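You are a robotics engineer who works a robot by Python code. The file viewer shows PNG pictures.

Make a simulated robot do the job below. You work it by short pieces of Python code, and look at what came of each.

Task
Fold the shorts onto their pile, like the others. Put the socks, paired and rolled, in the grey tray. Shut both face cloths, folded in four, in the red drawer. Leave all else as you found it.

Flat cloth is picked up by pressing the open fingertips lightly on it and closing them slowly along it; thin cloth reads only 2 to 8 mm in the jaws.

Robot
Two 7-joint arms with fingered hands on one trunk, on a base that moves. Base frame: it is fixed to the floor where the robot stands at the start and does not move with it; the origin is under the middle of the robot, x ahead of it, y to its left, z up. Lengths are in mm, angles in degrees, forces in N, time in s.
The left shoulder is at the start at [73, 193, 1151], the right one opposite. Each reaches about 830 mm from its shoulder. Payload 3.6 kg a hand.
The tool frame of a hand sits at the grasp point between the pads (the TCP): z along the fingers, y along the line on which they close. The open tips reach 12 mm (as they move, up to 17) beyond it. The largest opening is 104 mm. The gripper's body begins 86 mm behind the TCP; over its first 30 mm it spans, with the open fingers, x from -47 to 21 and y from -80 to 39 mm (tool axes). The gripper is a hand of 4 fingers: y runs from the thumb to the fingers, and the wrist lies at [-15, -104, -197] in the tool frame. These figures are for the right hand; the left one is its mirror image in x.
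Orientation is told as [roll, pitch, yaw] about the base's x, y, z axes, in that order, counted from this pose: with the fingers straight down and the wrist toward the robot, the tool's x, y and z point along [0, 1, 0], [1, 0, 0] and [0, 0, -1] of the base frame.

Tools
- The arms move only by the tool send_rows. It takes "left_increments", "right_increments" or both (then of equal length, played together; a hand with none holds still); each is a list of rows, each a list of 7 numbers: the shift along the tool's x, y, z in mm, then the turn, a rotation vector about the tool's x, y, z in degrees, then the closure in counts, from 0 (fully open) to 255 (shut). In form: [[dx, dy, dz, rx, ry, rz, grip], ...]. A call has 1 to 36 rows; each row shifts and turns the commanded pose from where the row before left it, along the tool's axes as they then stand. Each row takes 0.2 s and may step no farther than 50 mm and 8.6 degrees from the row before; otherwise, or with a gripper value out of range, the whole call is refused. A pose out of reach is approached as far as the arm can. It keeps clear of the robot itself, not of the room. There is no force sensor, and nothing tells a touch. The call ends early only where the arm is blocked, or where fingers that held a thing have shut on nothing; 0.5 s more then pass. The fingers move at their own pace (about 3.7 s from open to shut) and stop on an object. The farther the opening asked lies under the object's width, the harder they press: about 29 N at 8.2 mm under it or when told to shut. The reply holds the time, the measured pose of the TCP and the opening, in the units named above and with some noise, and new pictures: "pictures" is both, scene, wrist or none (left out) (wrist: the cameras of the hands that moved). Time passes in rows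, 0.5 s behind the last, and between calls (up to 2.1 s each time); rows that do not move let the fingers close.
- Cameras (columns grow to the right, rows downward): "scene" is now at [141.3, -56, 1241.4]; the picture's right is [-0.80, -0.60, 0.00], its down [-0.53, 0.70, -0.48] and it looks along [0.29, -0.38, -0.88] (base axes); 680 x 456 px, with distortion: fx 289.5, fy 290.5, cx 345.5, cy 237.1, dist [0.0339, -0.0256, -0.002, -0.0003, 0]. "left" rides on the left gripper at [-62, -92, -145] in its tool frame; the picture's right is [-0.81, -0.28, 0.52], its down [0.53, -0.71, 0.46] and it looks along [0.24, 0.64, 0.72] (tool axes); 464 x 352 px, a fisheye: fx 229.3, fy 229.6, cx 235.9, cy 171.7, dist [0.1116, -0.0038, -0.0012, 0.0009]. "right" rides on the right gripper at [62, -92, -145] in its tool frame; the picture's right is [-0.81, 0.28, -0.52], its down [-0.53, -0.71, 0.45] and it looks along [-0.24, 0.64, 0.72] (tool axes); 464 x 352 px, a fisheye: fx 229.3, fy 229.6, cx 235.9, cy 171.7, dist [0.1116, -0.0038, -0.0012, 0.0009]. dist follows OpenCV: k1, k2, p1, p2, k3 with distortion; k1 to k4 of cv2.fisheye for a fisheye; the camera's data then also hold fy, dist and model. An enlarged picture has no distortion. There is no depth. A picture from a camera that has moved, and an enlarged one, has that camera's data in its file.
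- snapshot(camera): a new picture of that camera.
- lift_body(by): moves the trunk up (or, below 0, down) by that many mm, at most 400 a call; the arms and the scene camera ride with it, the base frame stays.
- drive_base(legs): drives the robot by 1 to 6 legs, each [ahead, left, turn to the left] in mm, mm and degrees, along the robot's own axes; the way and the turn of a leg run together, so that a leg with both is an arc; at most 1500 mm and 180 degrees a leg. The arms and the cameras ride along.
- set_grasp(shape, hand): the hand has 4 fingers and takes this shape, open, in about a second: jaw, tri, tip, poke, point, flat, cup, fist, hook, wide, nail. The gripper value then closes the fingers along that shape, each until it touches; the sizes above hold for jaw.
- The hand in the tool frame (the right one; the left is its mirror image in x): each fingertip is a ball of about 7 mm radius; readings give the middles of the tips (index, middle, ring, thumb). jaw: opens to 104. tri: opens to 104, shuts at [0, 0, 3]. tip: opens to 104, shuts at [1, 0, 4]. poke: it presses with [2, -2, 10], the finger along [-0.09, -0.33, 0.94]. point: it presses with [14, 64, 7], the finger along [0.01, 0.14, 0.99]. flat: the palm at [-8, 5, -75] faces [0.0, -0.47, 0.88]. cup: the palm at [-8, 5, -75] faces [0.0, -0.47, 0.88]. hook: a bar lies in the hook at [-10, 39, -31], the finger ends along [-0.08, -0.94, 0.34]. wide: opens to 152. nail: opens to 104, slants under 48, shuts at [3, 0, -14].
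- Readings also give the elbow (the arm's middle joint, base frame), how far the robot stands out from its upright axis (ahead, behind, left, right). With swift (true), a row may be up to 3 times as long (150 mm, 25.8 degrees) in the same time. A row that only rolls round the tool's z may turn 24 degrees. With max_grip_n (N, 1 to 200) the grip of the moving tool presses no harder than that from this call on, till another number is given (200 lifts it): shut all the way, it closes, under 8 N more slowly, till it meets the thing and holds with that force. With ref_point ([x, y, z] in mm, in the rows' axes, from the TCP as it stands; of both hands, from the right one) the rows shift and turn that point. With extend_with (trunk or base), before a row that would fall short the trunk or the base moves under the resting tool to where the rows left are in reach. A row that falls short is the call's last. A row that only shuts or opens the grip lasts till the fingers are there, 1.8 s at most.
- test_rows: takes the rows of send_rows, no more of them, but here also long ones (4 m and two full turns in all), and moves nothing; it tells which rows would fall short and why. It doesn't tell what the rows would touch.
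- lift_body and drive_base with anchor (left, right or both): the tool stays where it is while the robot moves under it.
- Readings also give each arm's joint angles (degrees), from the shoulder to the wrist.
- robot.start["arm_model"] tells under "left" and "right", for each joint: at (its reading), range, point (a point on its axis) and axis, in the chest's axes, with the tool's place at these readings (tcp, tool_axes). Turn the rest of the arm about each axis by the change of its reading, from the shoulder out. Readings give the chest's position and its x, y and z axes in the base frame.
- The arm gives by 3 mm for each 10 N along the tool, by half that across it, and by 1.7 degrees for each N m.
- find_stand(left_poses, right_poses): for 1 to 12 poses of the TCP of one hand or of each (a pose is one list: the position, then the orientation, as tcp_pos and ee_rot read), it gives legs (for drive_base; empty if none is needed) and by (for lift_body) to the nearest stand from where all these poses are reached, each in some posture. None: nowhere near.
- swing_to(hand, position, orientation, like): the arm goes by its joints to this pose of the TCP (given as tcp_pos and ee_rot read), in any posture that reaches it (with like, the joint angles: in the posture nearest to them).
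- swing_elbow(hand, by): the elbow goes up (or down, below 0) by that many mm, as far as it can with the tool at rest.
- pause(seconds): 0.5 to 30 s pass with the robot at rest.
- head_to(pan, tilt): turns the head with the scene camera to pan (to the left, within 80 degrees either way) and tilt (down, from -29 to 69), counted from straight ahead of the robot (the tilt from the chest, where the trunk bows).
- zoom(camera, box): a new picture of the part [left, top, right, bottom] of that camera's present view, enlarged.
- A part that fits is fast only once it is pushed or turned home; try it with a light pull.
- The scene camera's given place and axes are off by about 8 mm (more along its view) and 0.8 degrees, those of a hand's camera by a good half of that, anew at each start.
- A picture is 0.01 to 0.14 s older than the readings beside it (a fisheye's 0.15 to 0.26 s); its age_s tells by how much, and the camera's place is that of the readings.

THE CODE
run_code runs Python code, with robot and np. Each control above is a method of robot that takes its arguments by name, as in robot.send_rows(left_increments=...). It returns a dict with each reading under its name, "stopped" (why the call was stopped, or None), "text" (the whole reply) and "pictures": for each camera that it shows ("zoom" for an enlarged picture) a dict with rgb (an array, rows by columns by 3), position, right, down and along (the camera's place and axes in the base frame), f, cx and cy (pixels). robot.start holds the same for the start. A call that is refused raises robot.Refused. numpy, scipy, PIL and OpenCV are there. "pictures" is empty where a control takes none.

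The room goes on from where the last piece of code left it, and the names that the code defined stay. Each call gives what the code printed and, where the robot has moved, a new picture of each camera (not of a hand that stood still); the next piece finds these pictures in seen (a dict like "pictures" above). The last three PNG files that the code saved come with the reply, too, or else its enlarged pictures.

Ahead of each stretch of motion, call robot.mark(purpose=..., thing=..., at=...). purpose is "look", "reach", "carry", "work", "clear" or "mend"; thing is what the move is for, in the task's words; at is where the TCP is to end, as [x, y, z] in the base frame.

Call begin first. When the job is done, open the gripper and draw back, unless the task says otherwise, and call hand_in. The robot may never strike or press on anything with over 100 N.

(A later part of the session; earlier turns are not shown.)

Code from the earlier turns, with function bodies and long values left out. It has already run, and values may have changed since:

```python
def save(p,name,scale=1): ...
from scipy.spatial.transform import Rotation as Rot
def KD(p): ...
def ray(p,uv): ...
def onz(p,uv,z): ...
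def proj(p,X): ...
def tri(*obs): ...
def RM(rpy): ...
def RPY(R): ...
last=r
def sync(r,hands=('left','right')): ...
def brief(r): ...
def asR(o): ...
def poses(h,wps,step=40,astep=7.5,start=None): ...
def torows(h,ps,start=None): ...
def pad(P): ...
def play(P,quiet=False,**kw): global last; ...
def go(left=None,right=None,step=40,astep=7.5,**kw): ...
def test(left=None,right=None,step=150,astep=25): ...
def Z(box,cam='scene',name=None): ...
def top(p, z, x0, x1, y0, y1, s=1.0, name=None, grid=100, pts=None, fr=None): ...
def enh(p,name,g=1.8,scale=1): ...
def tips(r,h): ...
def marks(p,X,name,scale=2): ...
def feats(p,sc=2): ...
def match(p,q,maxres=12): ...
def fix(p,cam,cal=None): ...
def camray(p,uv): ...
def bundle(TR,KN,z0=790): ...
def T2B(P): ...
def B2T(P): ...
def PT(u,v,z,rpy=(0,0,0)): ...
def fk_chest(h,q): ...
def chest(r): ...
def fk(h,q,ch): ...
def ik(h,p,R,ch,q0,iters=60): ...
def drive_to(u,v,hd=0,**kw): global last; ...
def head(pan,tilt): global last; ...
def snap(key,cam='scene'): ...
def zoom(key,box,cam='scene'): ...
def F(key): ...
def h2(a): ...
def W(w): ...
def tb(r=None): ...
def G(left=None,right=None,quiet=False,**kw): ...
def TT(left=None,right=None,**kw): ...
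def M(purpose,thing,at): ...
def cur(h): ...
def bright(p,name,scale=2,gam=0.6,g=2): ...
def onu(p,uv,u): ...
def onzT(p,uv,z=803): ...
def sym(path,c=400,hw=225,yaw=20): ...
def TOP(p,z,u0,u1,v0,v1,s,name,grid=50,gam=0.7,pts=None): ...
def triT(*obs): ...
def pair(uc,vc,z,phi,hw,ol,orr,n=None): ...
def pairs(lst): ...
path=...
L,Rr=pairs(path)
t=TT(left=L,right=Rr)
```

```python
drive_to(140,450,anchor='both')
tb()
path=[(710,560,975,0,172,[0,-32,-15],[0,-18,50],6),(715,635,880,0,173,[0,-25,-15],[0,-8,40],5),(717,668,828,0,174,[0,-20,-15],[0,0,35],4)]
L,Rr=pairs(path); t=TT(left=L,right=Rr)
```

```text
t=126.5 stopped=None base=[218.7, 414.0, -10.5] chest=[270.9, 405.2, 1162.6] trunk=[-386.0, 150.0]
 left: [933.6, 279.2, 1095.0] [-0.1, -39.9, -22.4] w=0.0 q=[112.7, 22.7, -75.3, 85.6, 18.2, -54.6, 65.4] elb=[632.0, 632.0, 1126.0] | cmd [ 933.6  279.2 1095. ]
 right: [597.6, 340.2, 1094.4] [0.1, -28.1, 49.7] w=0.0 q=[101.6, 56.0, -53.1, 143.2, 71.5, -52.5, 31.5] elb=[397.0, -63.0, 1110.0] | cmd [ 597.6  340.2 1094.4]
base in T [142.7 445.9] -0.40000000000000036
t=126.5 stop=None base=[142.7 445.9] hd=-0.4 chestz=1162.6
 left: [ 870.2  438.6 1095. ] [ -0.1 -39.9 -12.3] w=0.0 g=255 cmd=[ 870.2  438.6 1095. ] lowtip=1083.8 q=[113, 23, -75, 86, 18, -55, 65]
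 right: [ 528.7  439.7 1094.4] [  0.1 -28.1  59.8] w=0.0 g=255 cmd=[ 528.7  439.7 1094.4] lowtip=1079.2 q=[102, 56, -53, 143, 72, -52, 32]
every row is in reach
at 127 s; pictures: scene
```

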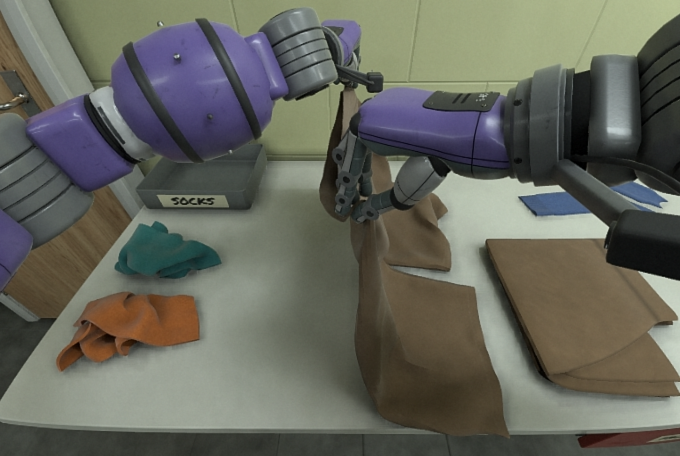

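```python
triT(('e',h2((443,240))),('cl_l',h2((927,212))));triT(('e',h2((222,238))),('cl_l',h2((588,188))));triT(('e',h2((483,142))),('cl_l',h2((915,28))))
L=[([882,555,985],[0,-32,-15],None,6),([884,615,915],[0,-25,-15],None,5),([882,635,890],[0,-20,-15],None,4)]
Rr=[([538,560,975],[0,-18,50],None,6),([542,635,880],[0,-8,40],None,5),([543,668,826],[0,0,35],None,4)]
t=TT(left=L,right=Rr)
if 'every row' in t['text']:
    M('work','shorts',Rr[-1][0])
    G(left=L,right=Rr)
    head(0,60)
    bright(snap('t'),'a.png')
```

```text
[877.2 687.8 856.1] [0.7, 0.7]
[878.7 944.3 854.4] [1.0, 1.0]
[1093.   686.8  859.8] [0.7, 0.7]
every row is in reach
t=130.2 stop=None base=[142.7 445.9] hd=-0.4 chestz=1162.8
 left: [881.2 634.9 889.7] [ -0.3 -20.2 -14.9] w=0.0 g=255 cmd=[882. 635. 890.] lowtip=878.3 q=[108, 39, -92, 69, 53, -26, 38]
 right: [543.5 668.9 826.6] [ 0.1 -0.3 35. ] w=0.0 g=255 cmd=[543. 668. 826.] lowtip=815.1 q=[90, -5, -88, 96, 28, -80, 64]
at 131 s; pictures: scene, right, left, a.png
```

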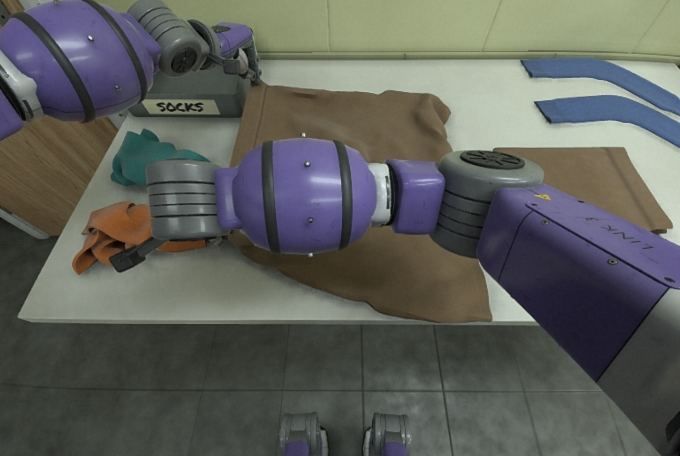

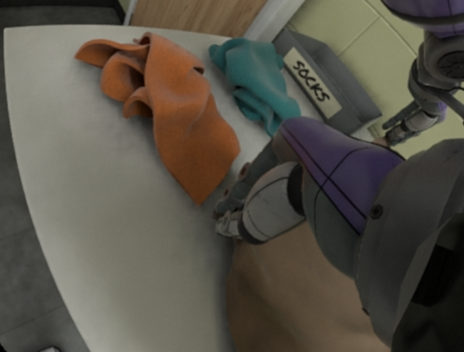

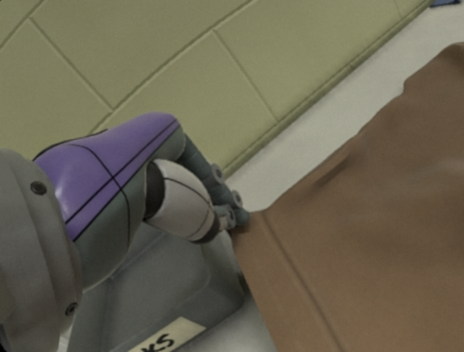

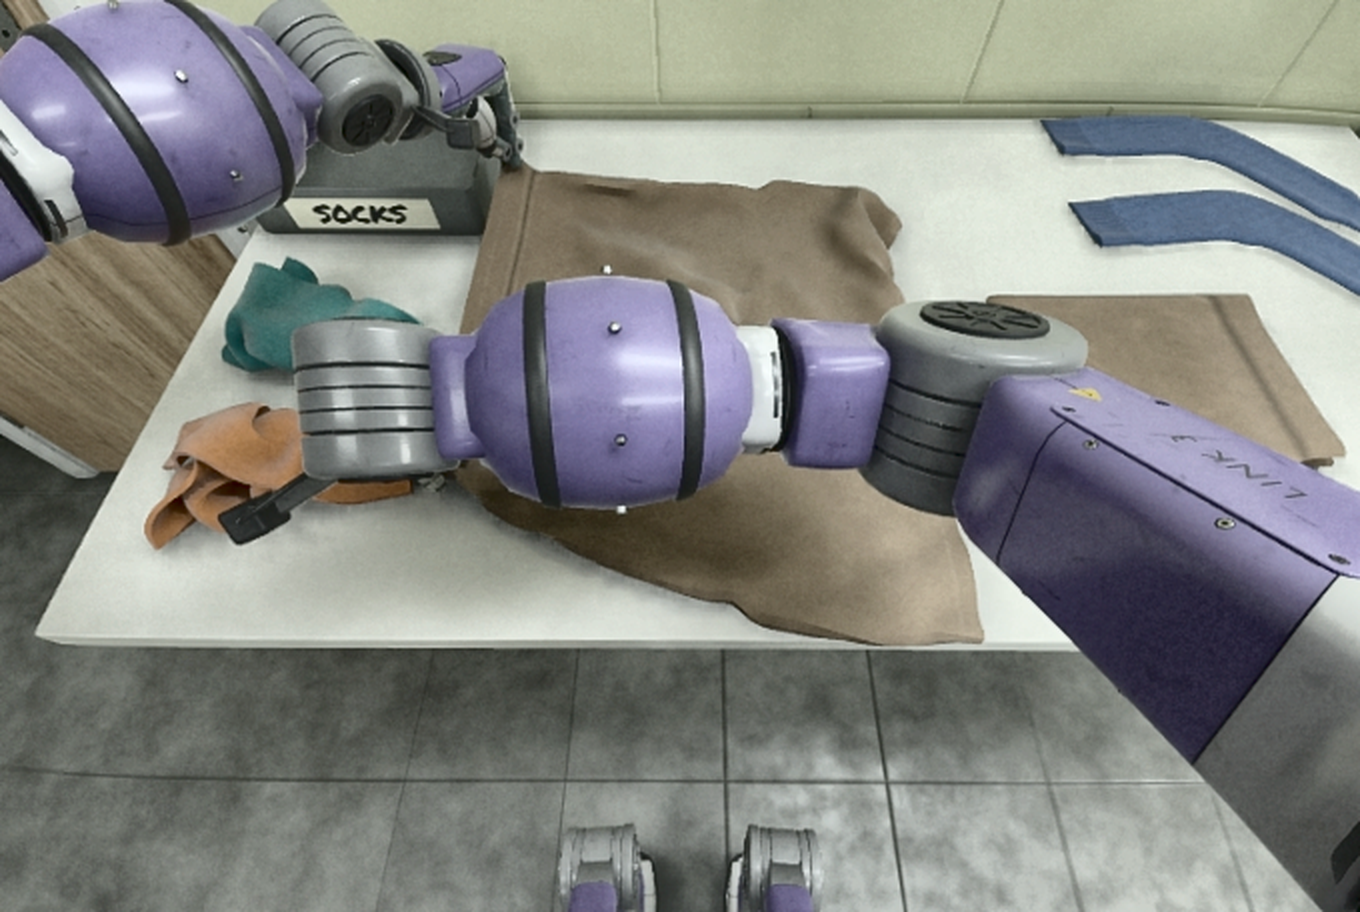

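```python
M('clear','shorts',[740,90,990])
G(right=[(None,None,170),([543,660,900],None,140,3),([640,400,980],[0,0,30],140),([740,90,990],[0,0,20],140)])
bright(snap('t'),'a.png')
TOP(zoom('p1',[190,60,520,340]),808,380,1030,130,750,1.5,'z1.png')
bright(snap('r1','right'),'z2.png')
```

```text
t=136.7 stop=None base=[142.7 445.9] hd=-0.4 chestz=1162.7
 left: [881.4 634.8 889.8] [ -0.3 -20.2 -15. ] w=0.0 g=255 cmd=[882. 635. 890.] lowtip=878.4 q=[108, 39, -92, 69, 53, -26, 38]
 right: [739.6  90.4 990. ] [ 0.  -0.1 20.3] w=46.1 g=140 cmd=[740.  90. 990.] lowtip=979.0 q=[100, 63, -56, 84, 82, -69, -4]
at 137 s; pictures: scene, right, a.png, z1.png, z2.png
```

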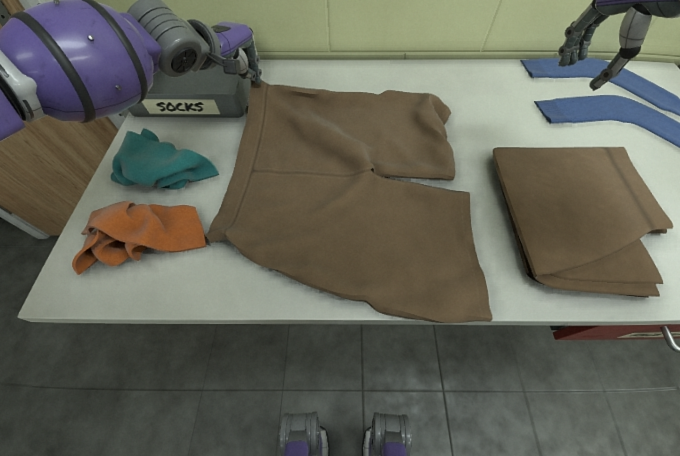

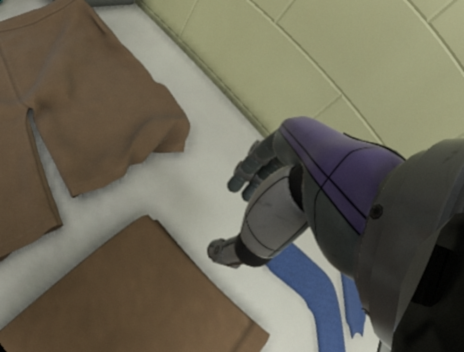

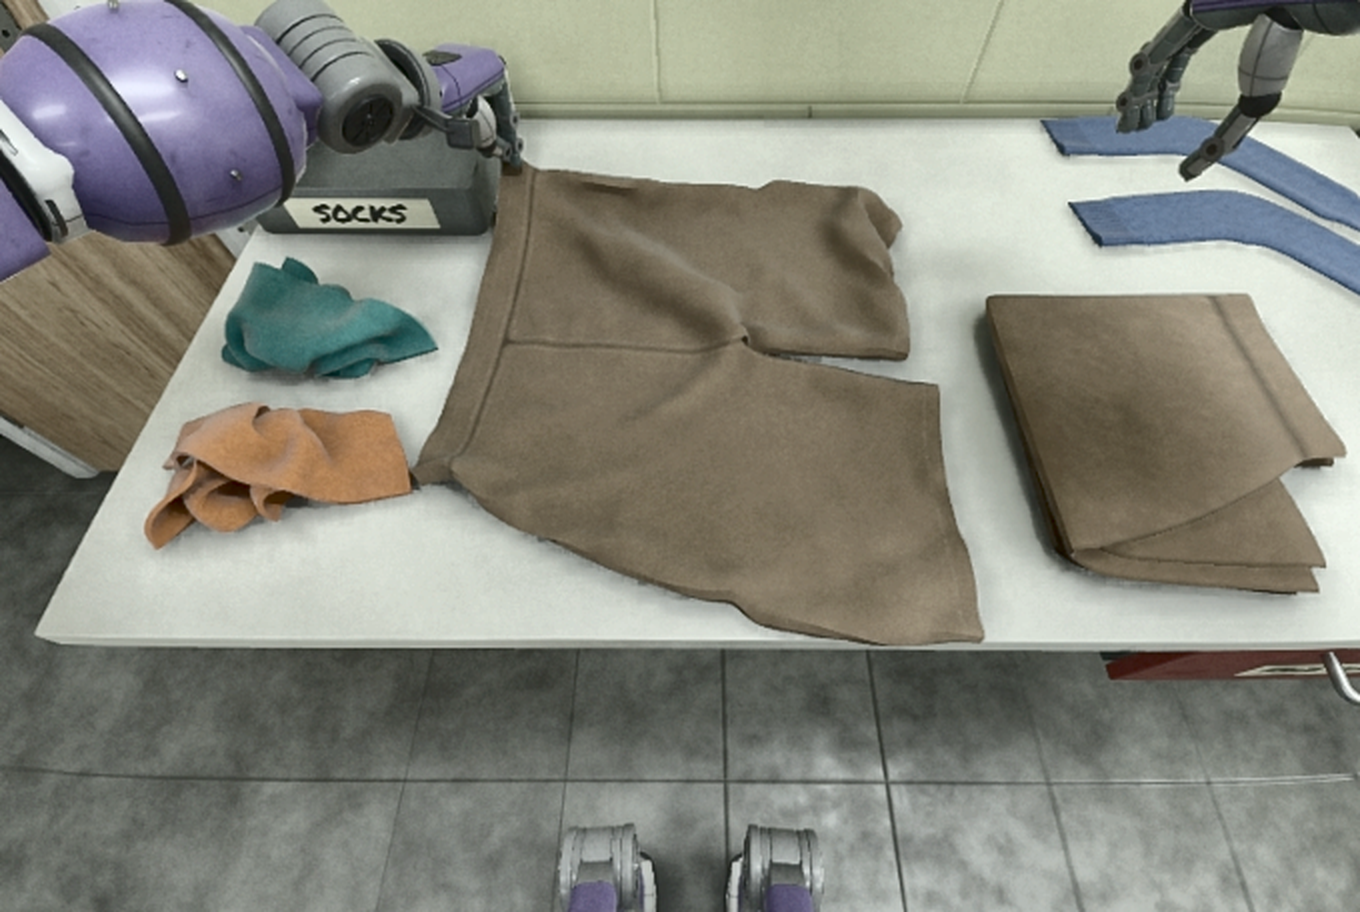

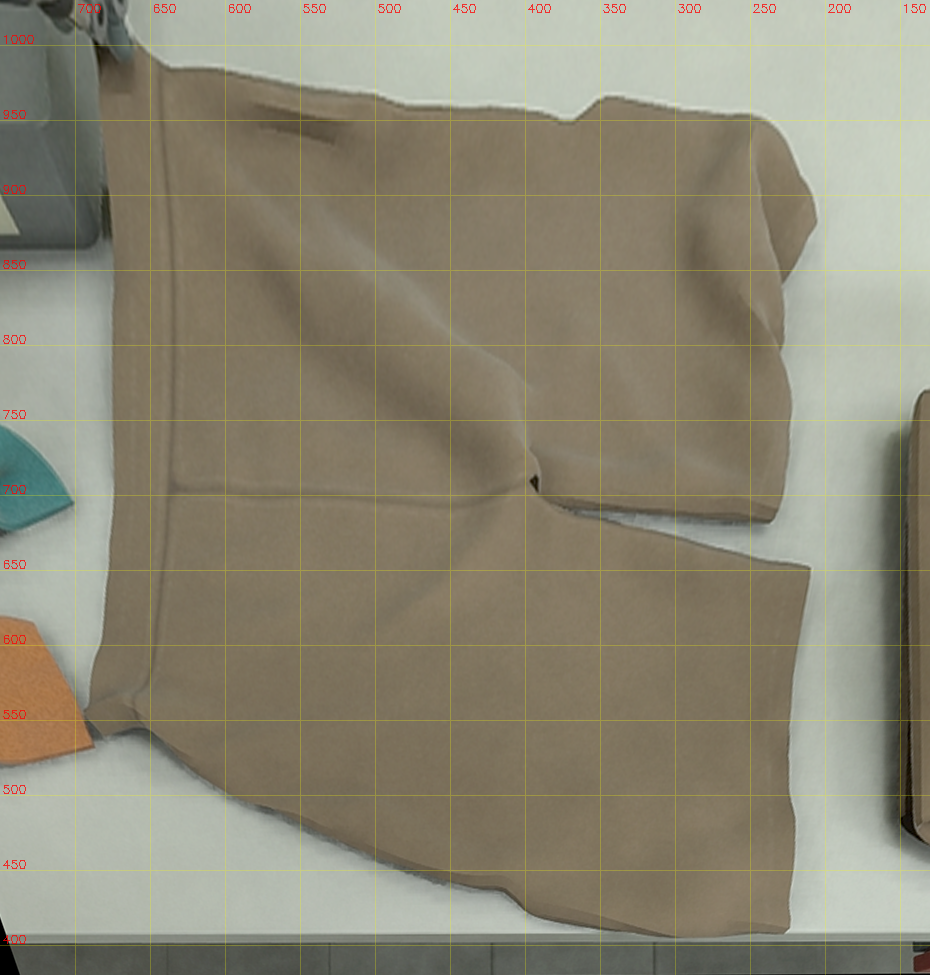

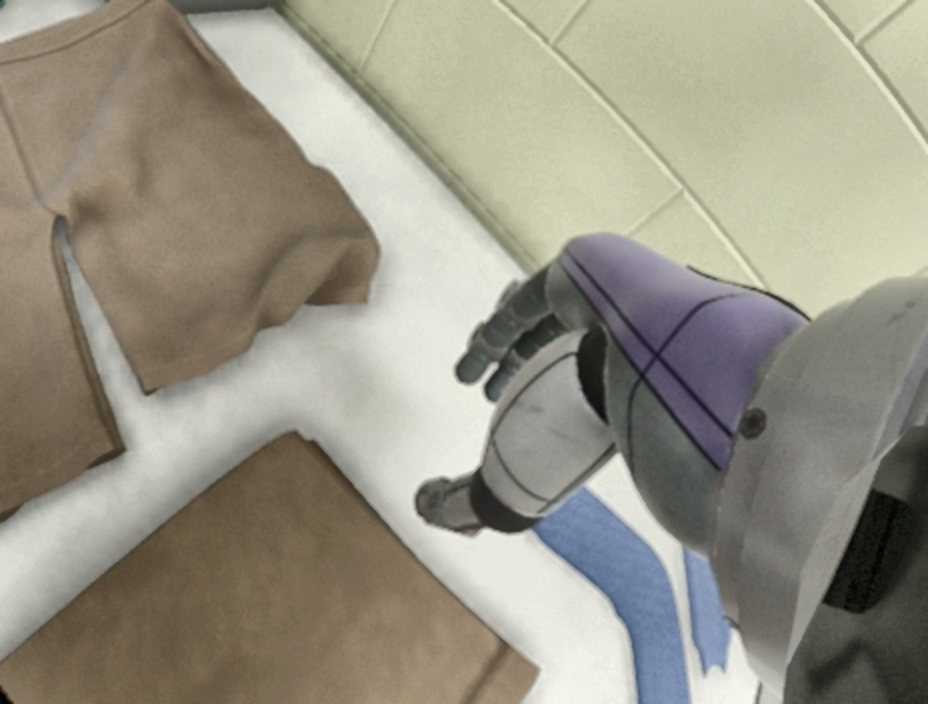

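```python
bright(zoom('q1',[370,75,475,150]),'z1.png')
bright(zoom('q2',[110,70,205,180],'right'),'z2.png')
```

```text
at 137 s; pictures: z1.png, z2.png
```

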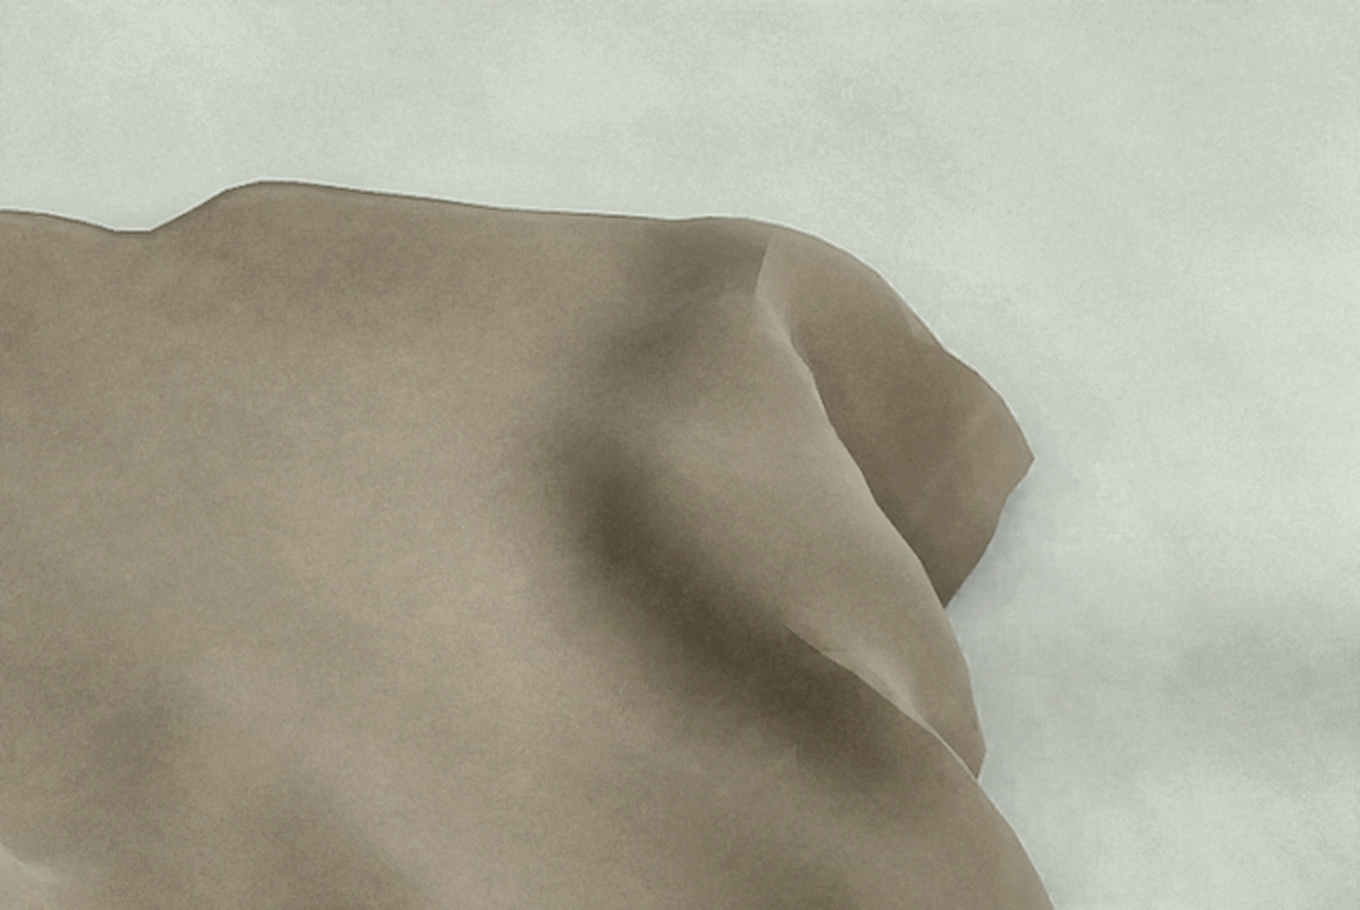

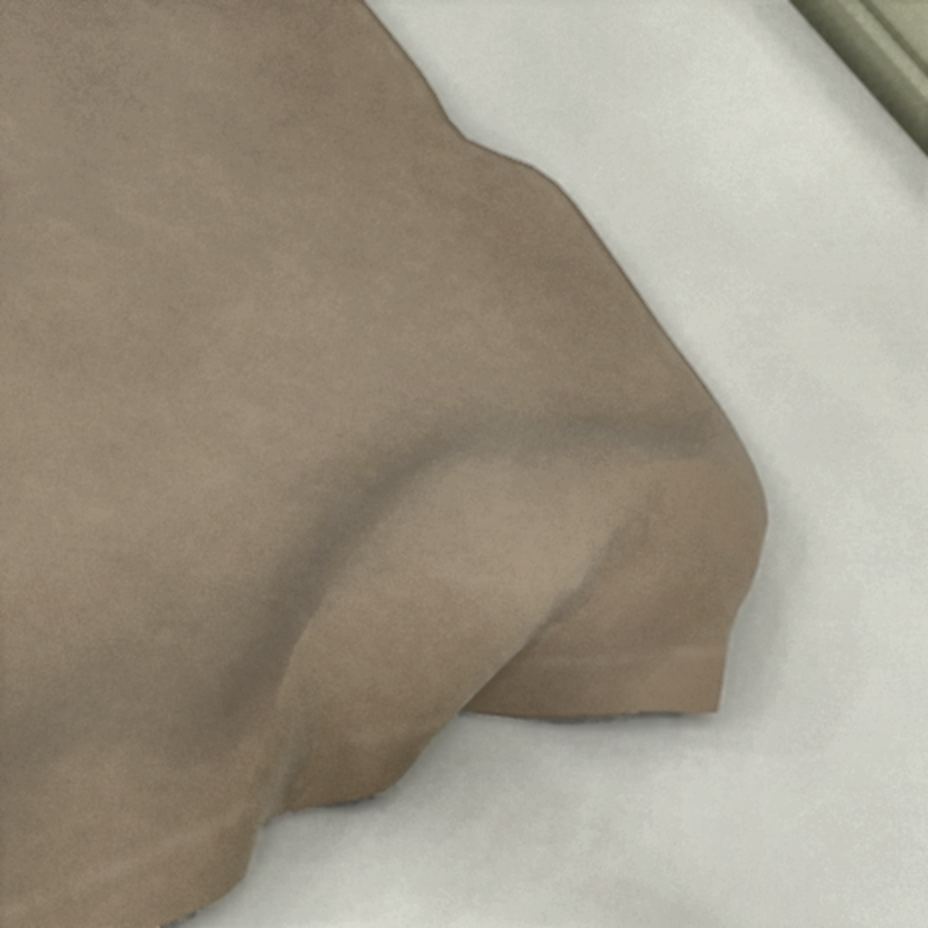

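```python
triT(('q1',h2((1033,459))),('q2',h2((717,712))))
triT(('q1',h2((945,348))),('q2',h2((738,610))))
triT(('q1',h2((262,182))),('q2',h2((545,175))))
triT(('q1',h2((150,232))),('q2',h2((465,140))))
triT(('q1',h2((760,295))),('q2',h2((650,495))))
TOP(F('q2'),808,780,1000,150,380,4,'z1.png',grid=20)
for yaw in (0,-30,30):
    TT(right=[([880,215,900],[0,0,yaw],None),([895,220,814],[0,0,yaw],None)])
```

```text
[881.9 205.3 808.2] [0.8, 0.8]
[900.  221.7 818.2] [0.4, 0.4]
[947.3 347.6 820.2] [0.5, 0.5]
[941.4 369.  813.1] [0.1, 0.1]
[901.7 256.9 824.5] [2.7, 2.7]
every row is in reach
every row is in reach
right hand would fall short: row 3 (row 3: the arm is stretched; short by 60.0 mm and 0.0 degrees; the last pose is in reach with the trunk moved by -100.0 mm; with extend_with the robot looks for a place from which the rows are in reach)
at 137 s; pictures: scene, z1.png
```

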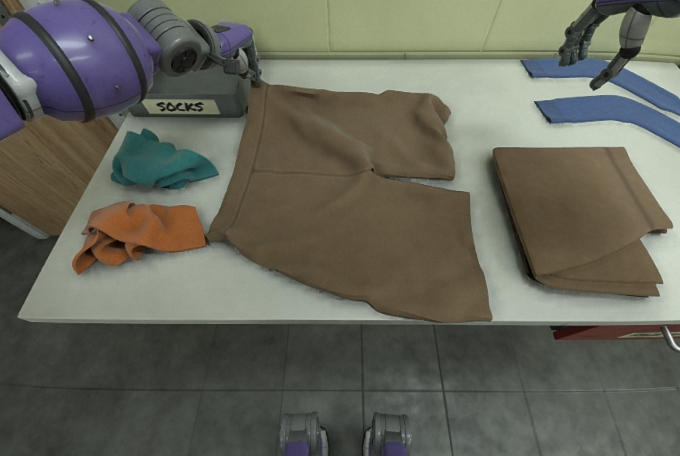

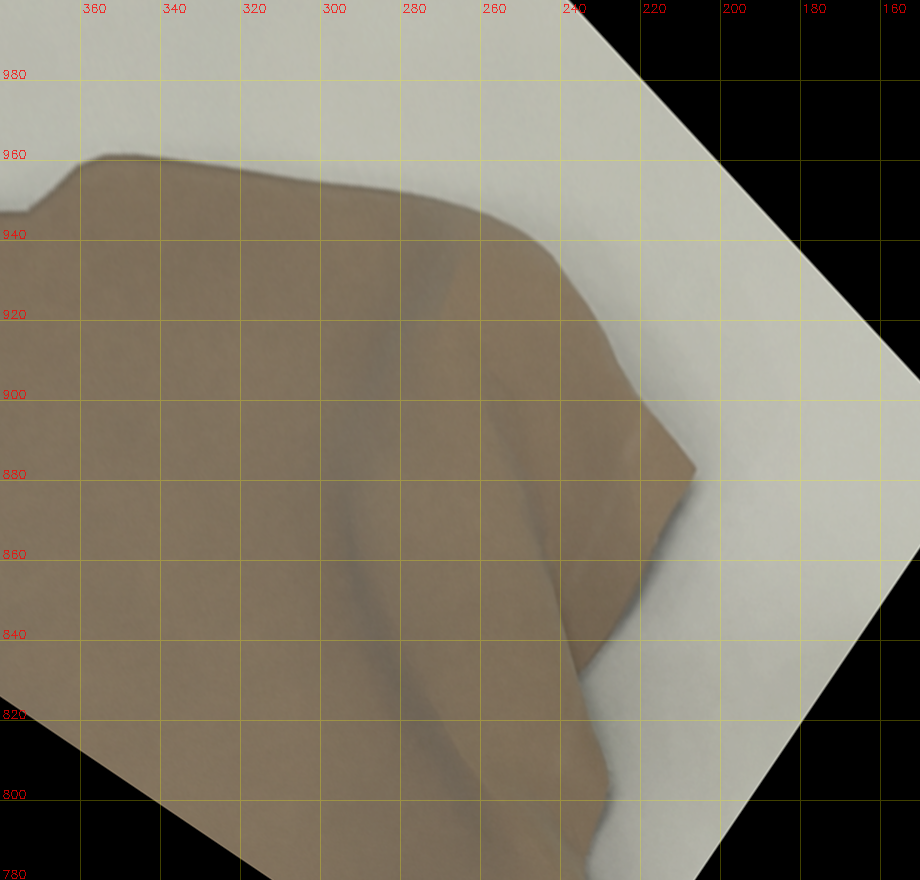

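```python
Rr=[([880,200,900],[0,0,-42],157),([897,217.5,850],[0,0,-46],157,3),([897,217.5,824],None,None,2),([897,217.5,813],None,None,2)]
t=TT(right=Rr,step=80)
if 'every row' in t['text']:
    M('reach','shorts',[897,217.5,813])
    G(right=Rr)
    bright(zoom('t',[130,110,320,290],'right'),'z1.png',1.5)
    print(B2T(tips(last,'right')))
```

```text
right hand would fall short: row 6, 7, 8, 9, 10 (row 6: the arm is stretched; short by 13.0 mm and 1.0 degrees; the last pose is in reach with the trunk moved by -50.0 mm; with extend_with the robot looks for a place from which the rows are in reach)
at 137 s; pictures: scene
```

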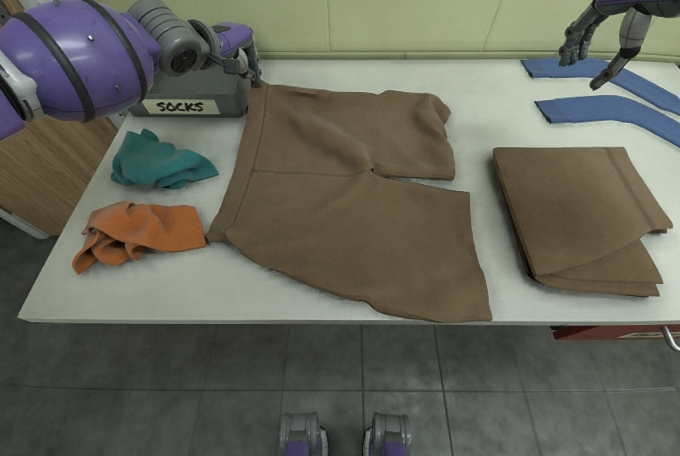

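```python
def ori(yaw,pitch=0,lean=0):
    # lean: about the closing line; + tips go toward tool +x
    return RM([0,pitch,yaw])@Rot.from_euler('y',lean,degrees=True).as_matrix()
for o in (ori(-33,0,5),ori(-33,0,0)):
    Rr=[([880,200,900],o,157),([898,220,850],o,157,3),([898,220,824],None,None,2),([898,220,813],None,None,2)]
    t=TT(right=Rr,step=80)
    if 'every row' in t['text']: break
if 'every row' in t['text']:
    M('reach','shorts',[898,220,813])
    G(right=Rr)
    bright(zoom('t',[130,110,320,290],'right'),'z1.png',1.5)
    print(B2T(tips(last,'right')))
```

```text
every row is in reach
t=140.4 stop=None base=[142.7 445.9] hd=-0.4 chestz=1162.7
 left: [881.3 634.8 890. ] [ -0.3 -20.2 -15. ] w=0.0 g=255 cmd=[882. 635. 890.] lowtip=878.6 q=[108, 39, -92, 69, 53, -26, 38]
 right: [897.9 220.7 813.4] [  5.1  -0.1 -33. ] w=40.0 g=157 cmd=[898. 220. 813.] lowtip=801.7 q=[100, 11, -64, 26, 35, -54, 57]
[[923.5 211.6 809.5]
 [915.  197.9 808.7]
 [907.1 182.9 811. ]
 [874.3 236.4 810.5]]
at 140 s; pictures: scene, right, z1.png
```

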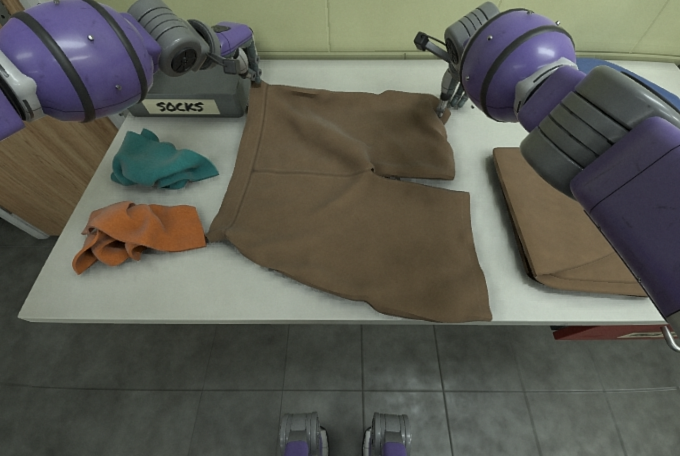

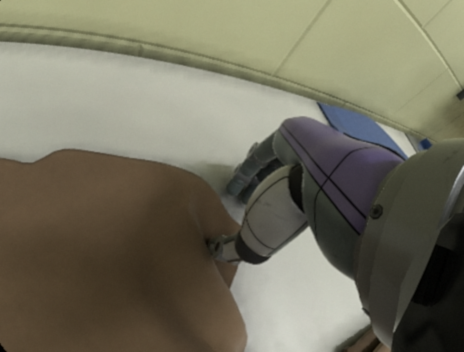

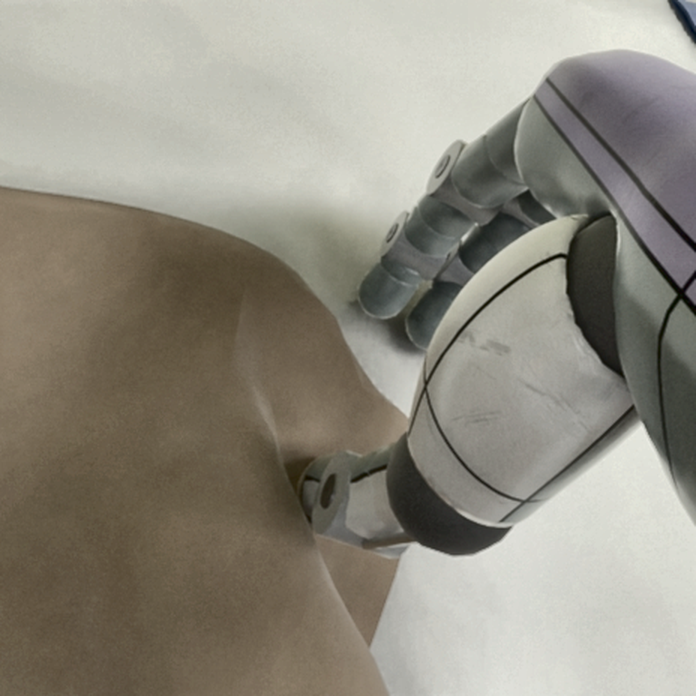

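```python
G(right=[([891,224.5,812.5],None,255,6),(None,None,255,1)])
bright(zoom('t',[130,110,320,290],'right'),'z1.png',1.5)
L=[(None,None,None,2),([880,640,900],[0,-20,-15],None,4),([850,647,935],[0,-18,-15],None,3),([800,655,965],[0,-12,-15],None,3),([750,665,975],[0,-8,-15],None,3)]
Rr=[([893,224,835],None,None,2),([915,222,910],[0,-15,-10],None,4),([890,224,975],[0,-18,0],None,3),([835,226,1025],[0,-15,3],None,3),([760,230,1055],[0,-8,5],None,3)]
t=TT(left=L,right=Rr)
if 'every row' in t['text']:
    M('work','shorts',[760,230,1055])
    G(left=L,right=Rr)
    bright(snap('t'),'a.png')
```

```text
t=142.2 stop=None base=[142.7 445.9] hd=-0.4 chestz=1162.7
 left: [881.2 634.9 890.1] [ -0.3 -20.2 -15. ] w=0.0 g=255 cmd=[882. 635. 890.] lowtip=878.7 q=[108, 39, -92, 69, 53, -26, 38]
 right: [890.8 225.1 814.2] [  5.1  -0.1 -33. ] w=0.0 g=255 cmd=[891.  224.5 812.5] lowtip=801.4 q=[98, 15, -64, 34, 33, -58, 61]
every row is in reach
t=146.5 stop=None base=[142.7 445.9] hd=-0.4 chestz=1162.9
 left: [749.6 665.4 975.3] [ -0.1  -7.9 -14.8] w=0.0 g=255 cmd=[750. 665. 975.] lowtip=962.9 q=[120, 59, -90, 103, 65, -52, 38]
 right: [ 759.9  230.3 1054.6] [ 0.  -8.2  4.9] w=0.0 g=255 cmd=[ 760.  230. 1055.] lowtip=1042.4 q=[111, 52, -64, 101, 59, -76, 41]
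at 147 s; pictures: scene, right, left, z1.png, a.png
```

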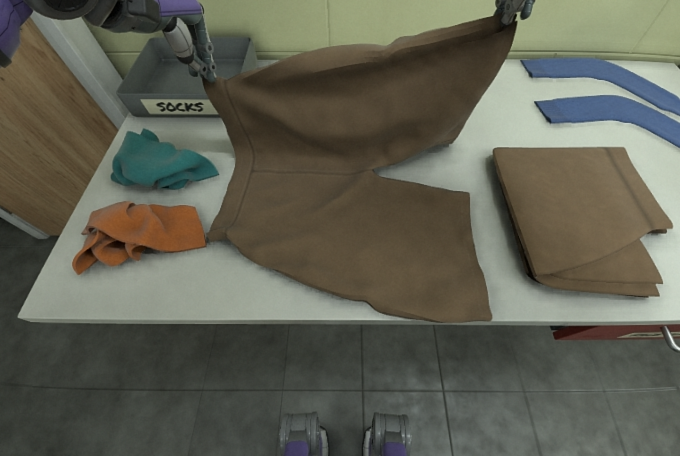

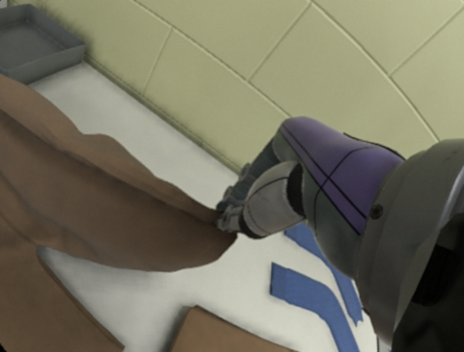

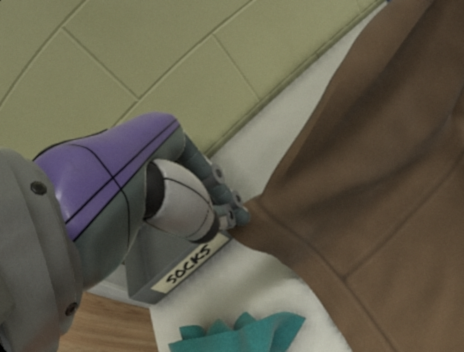

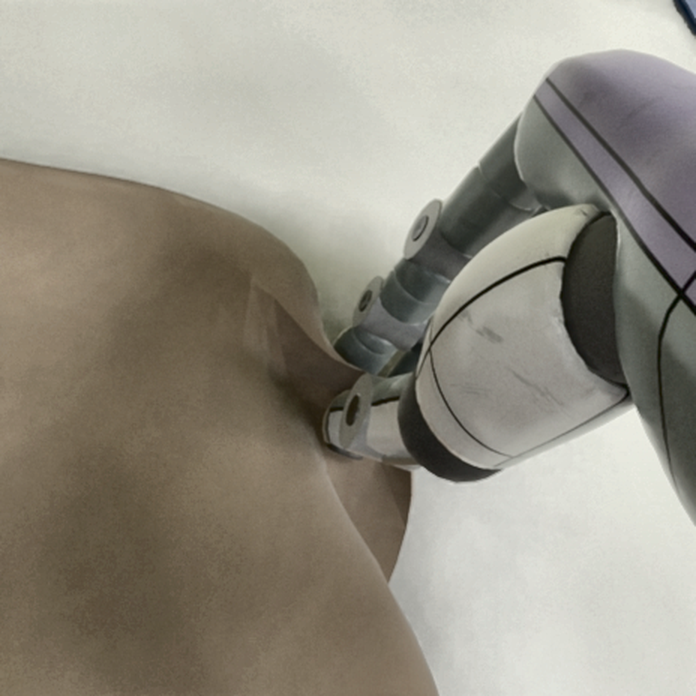

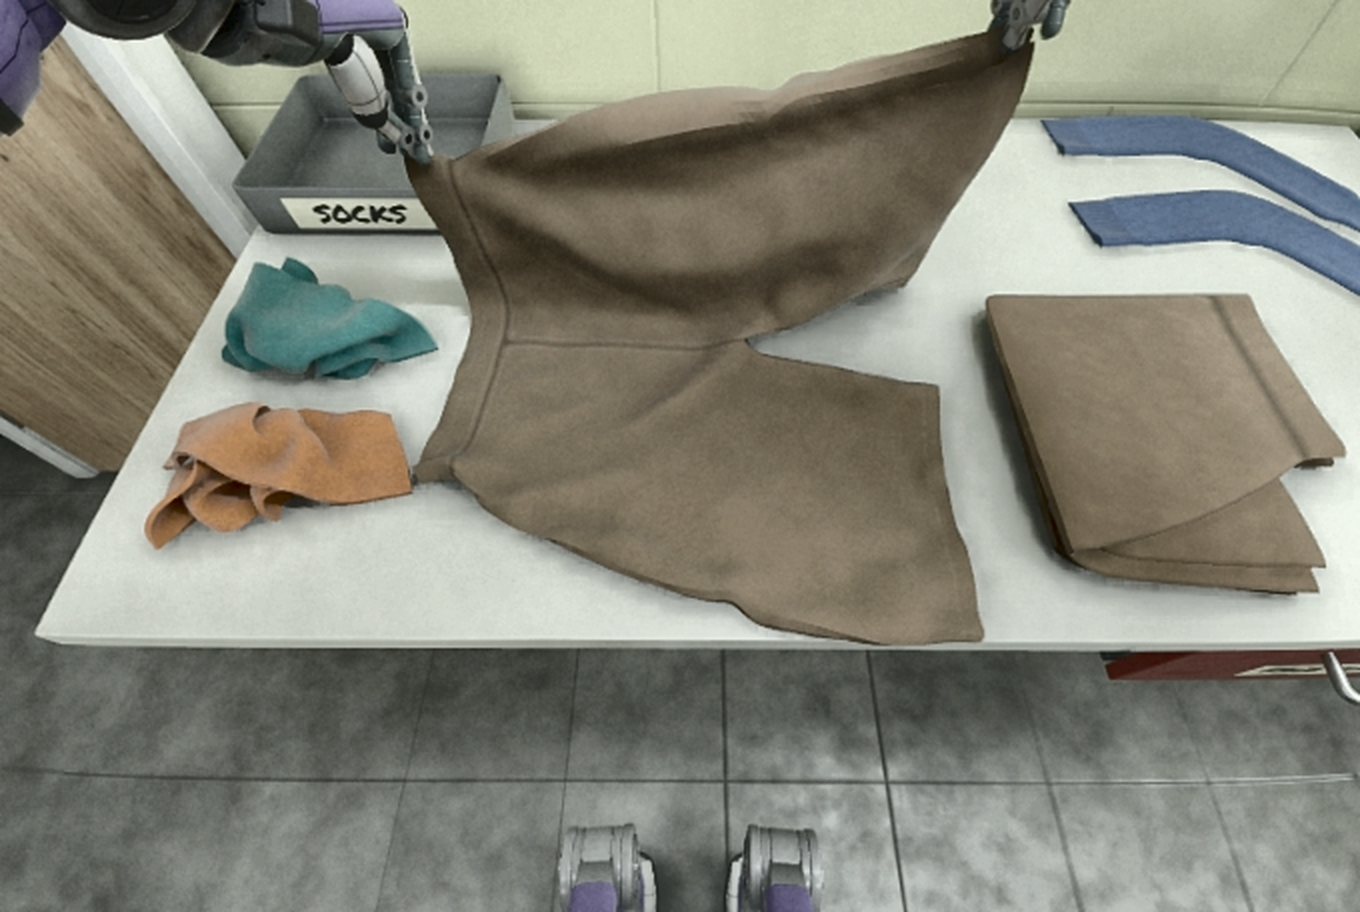

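```python
M('work','shorts',[413,240,835])
drive_to(35,446,hd=-0.4)
L=[([600,672,945],[0,-5,-15],None,3),([568,675,905],[0,0,-15],None,3),([548,676,865],[0,0,-15],None,2)]
Rr=[([560,234,1010],[0,0,15],None,3),([478,238,935],[0,5,25],None,3),([430,241,870],[0,5,25],None,2)]
t=TT(left=L+[([540,676,835],None,None)],right=Rr+[([413,241,832],None,None)])
if 'every row' in t['text']:
    G(left=L,right=Rr)
    bright(snap('t'),'a.png')
```

```text
t=148.2 stopped=None base=[105.8, 432.2, -10.3] chest=[163.6, 423.6, 1162.9] trunk=[-387.0, 150.0]
 left: [747.4, 541.9, 975.8] [-0.1, -7.9, -24.9] w=0.0 q=[120.1, 59.1, -90.5, 102.7, 64.9, -51.9, 37.8] elb=[442.0, 826.0, 1156.0] | cmd [747.4 541.9 975.8]
 right: [681.5, 112.0, 1055.0] [0.0, -8.3, -5.2] w=0.0 q=[111.0, 51.6, -63.7, 100.6, 58.8, -75.8, 40.8] elb=[317.0, -32.0, 1135.0] | cmd [ 681.5  112.  1055. ]
base in T [ 28.4 444.1] -0.20000000000000107
every row is in reach
t=150.3 stop=None base=[ 28.  444.1] hd=-0.2 chestz=1162.8
 left: [547.8 674.9 864.4] [  0.   -0.1 -15.1] w=0.0 g=255 cmd=[548. 676. 865.] lowtip=851.5 q=[110, 67, -96, 116, 53, -50, 48]
 right: [429.3 241.9 869.6] [-0.   4.8 24.7] w=0.0 g=255 cmd=[430. 241. 870.] lowtip=857.5 q=[86, 76, -72, 138, 53, -60, 42]
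at 150 s; pictures: scene, right, left, a.png
```

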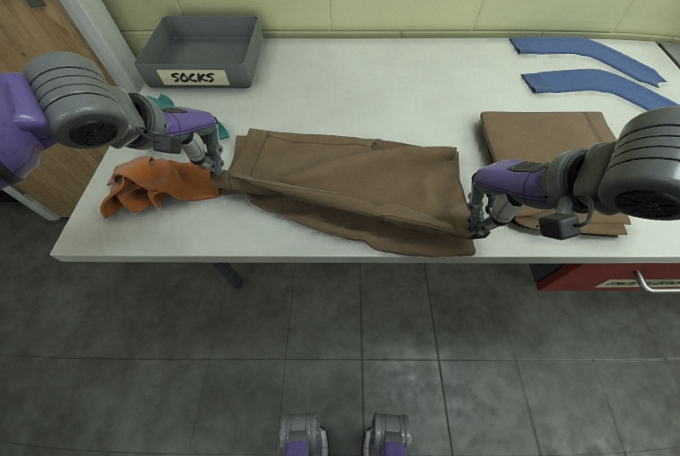

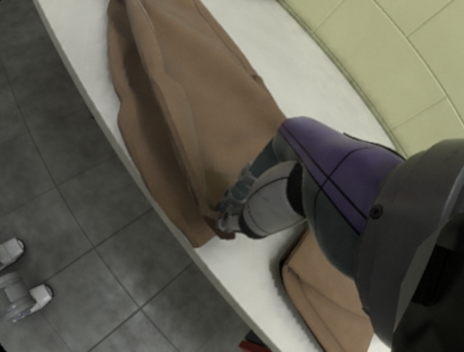

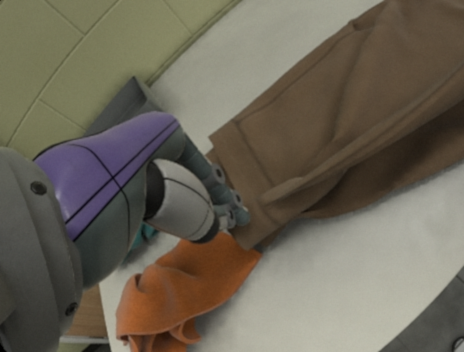

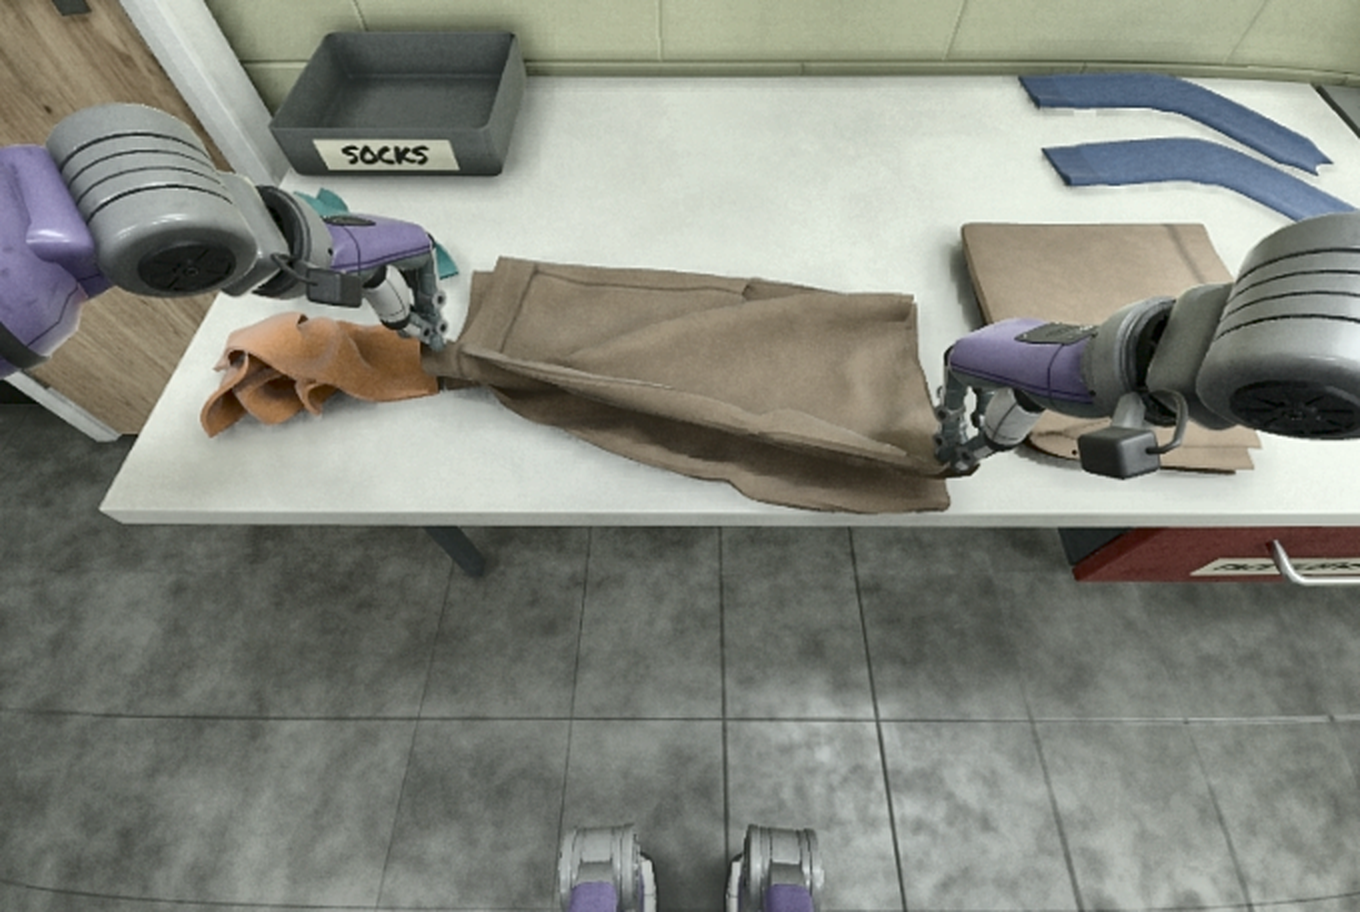

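```python
bright(zoom('s1',[200,110,500,270]),'z1.png')
bright(zoom('s2',[90,0,290,260],'right'),'z2.png')
bright(zoom('s3',[190,30,464,270],'left'),'z3.png')
```

```text
at 151 s; pictures: z1.png, z2.png, z3.png
```

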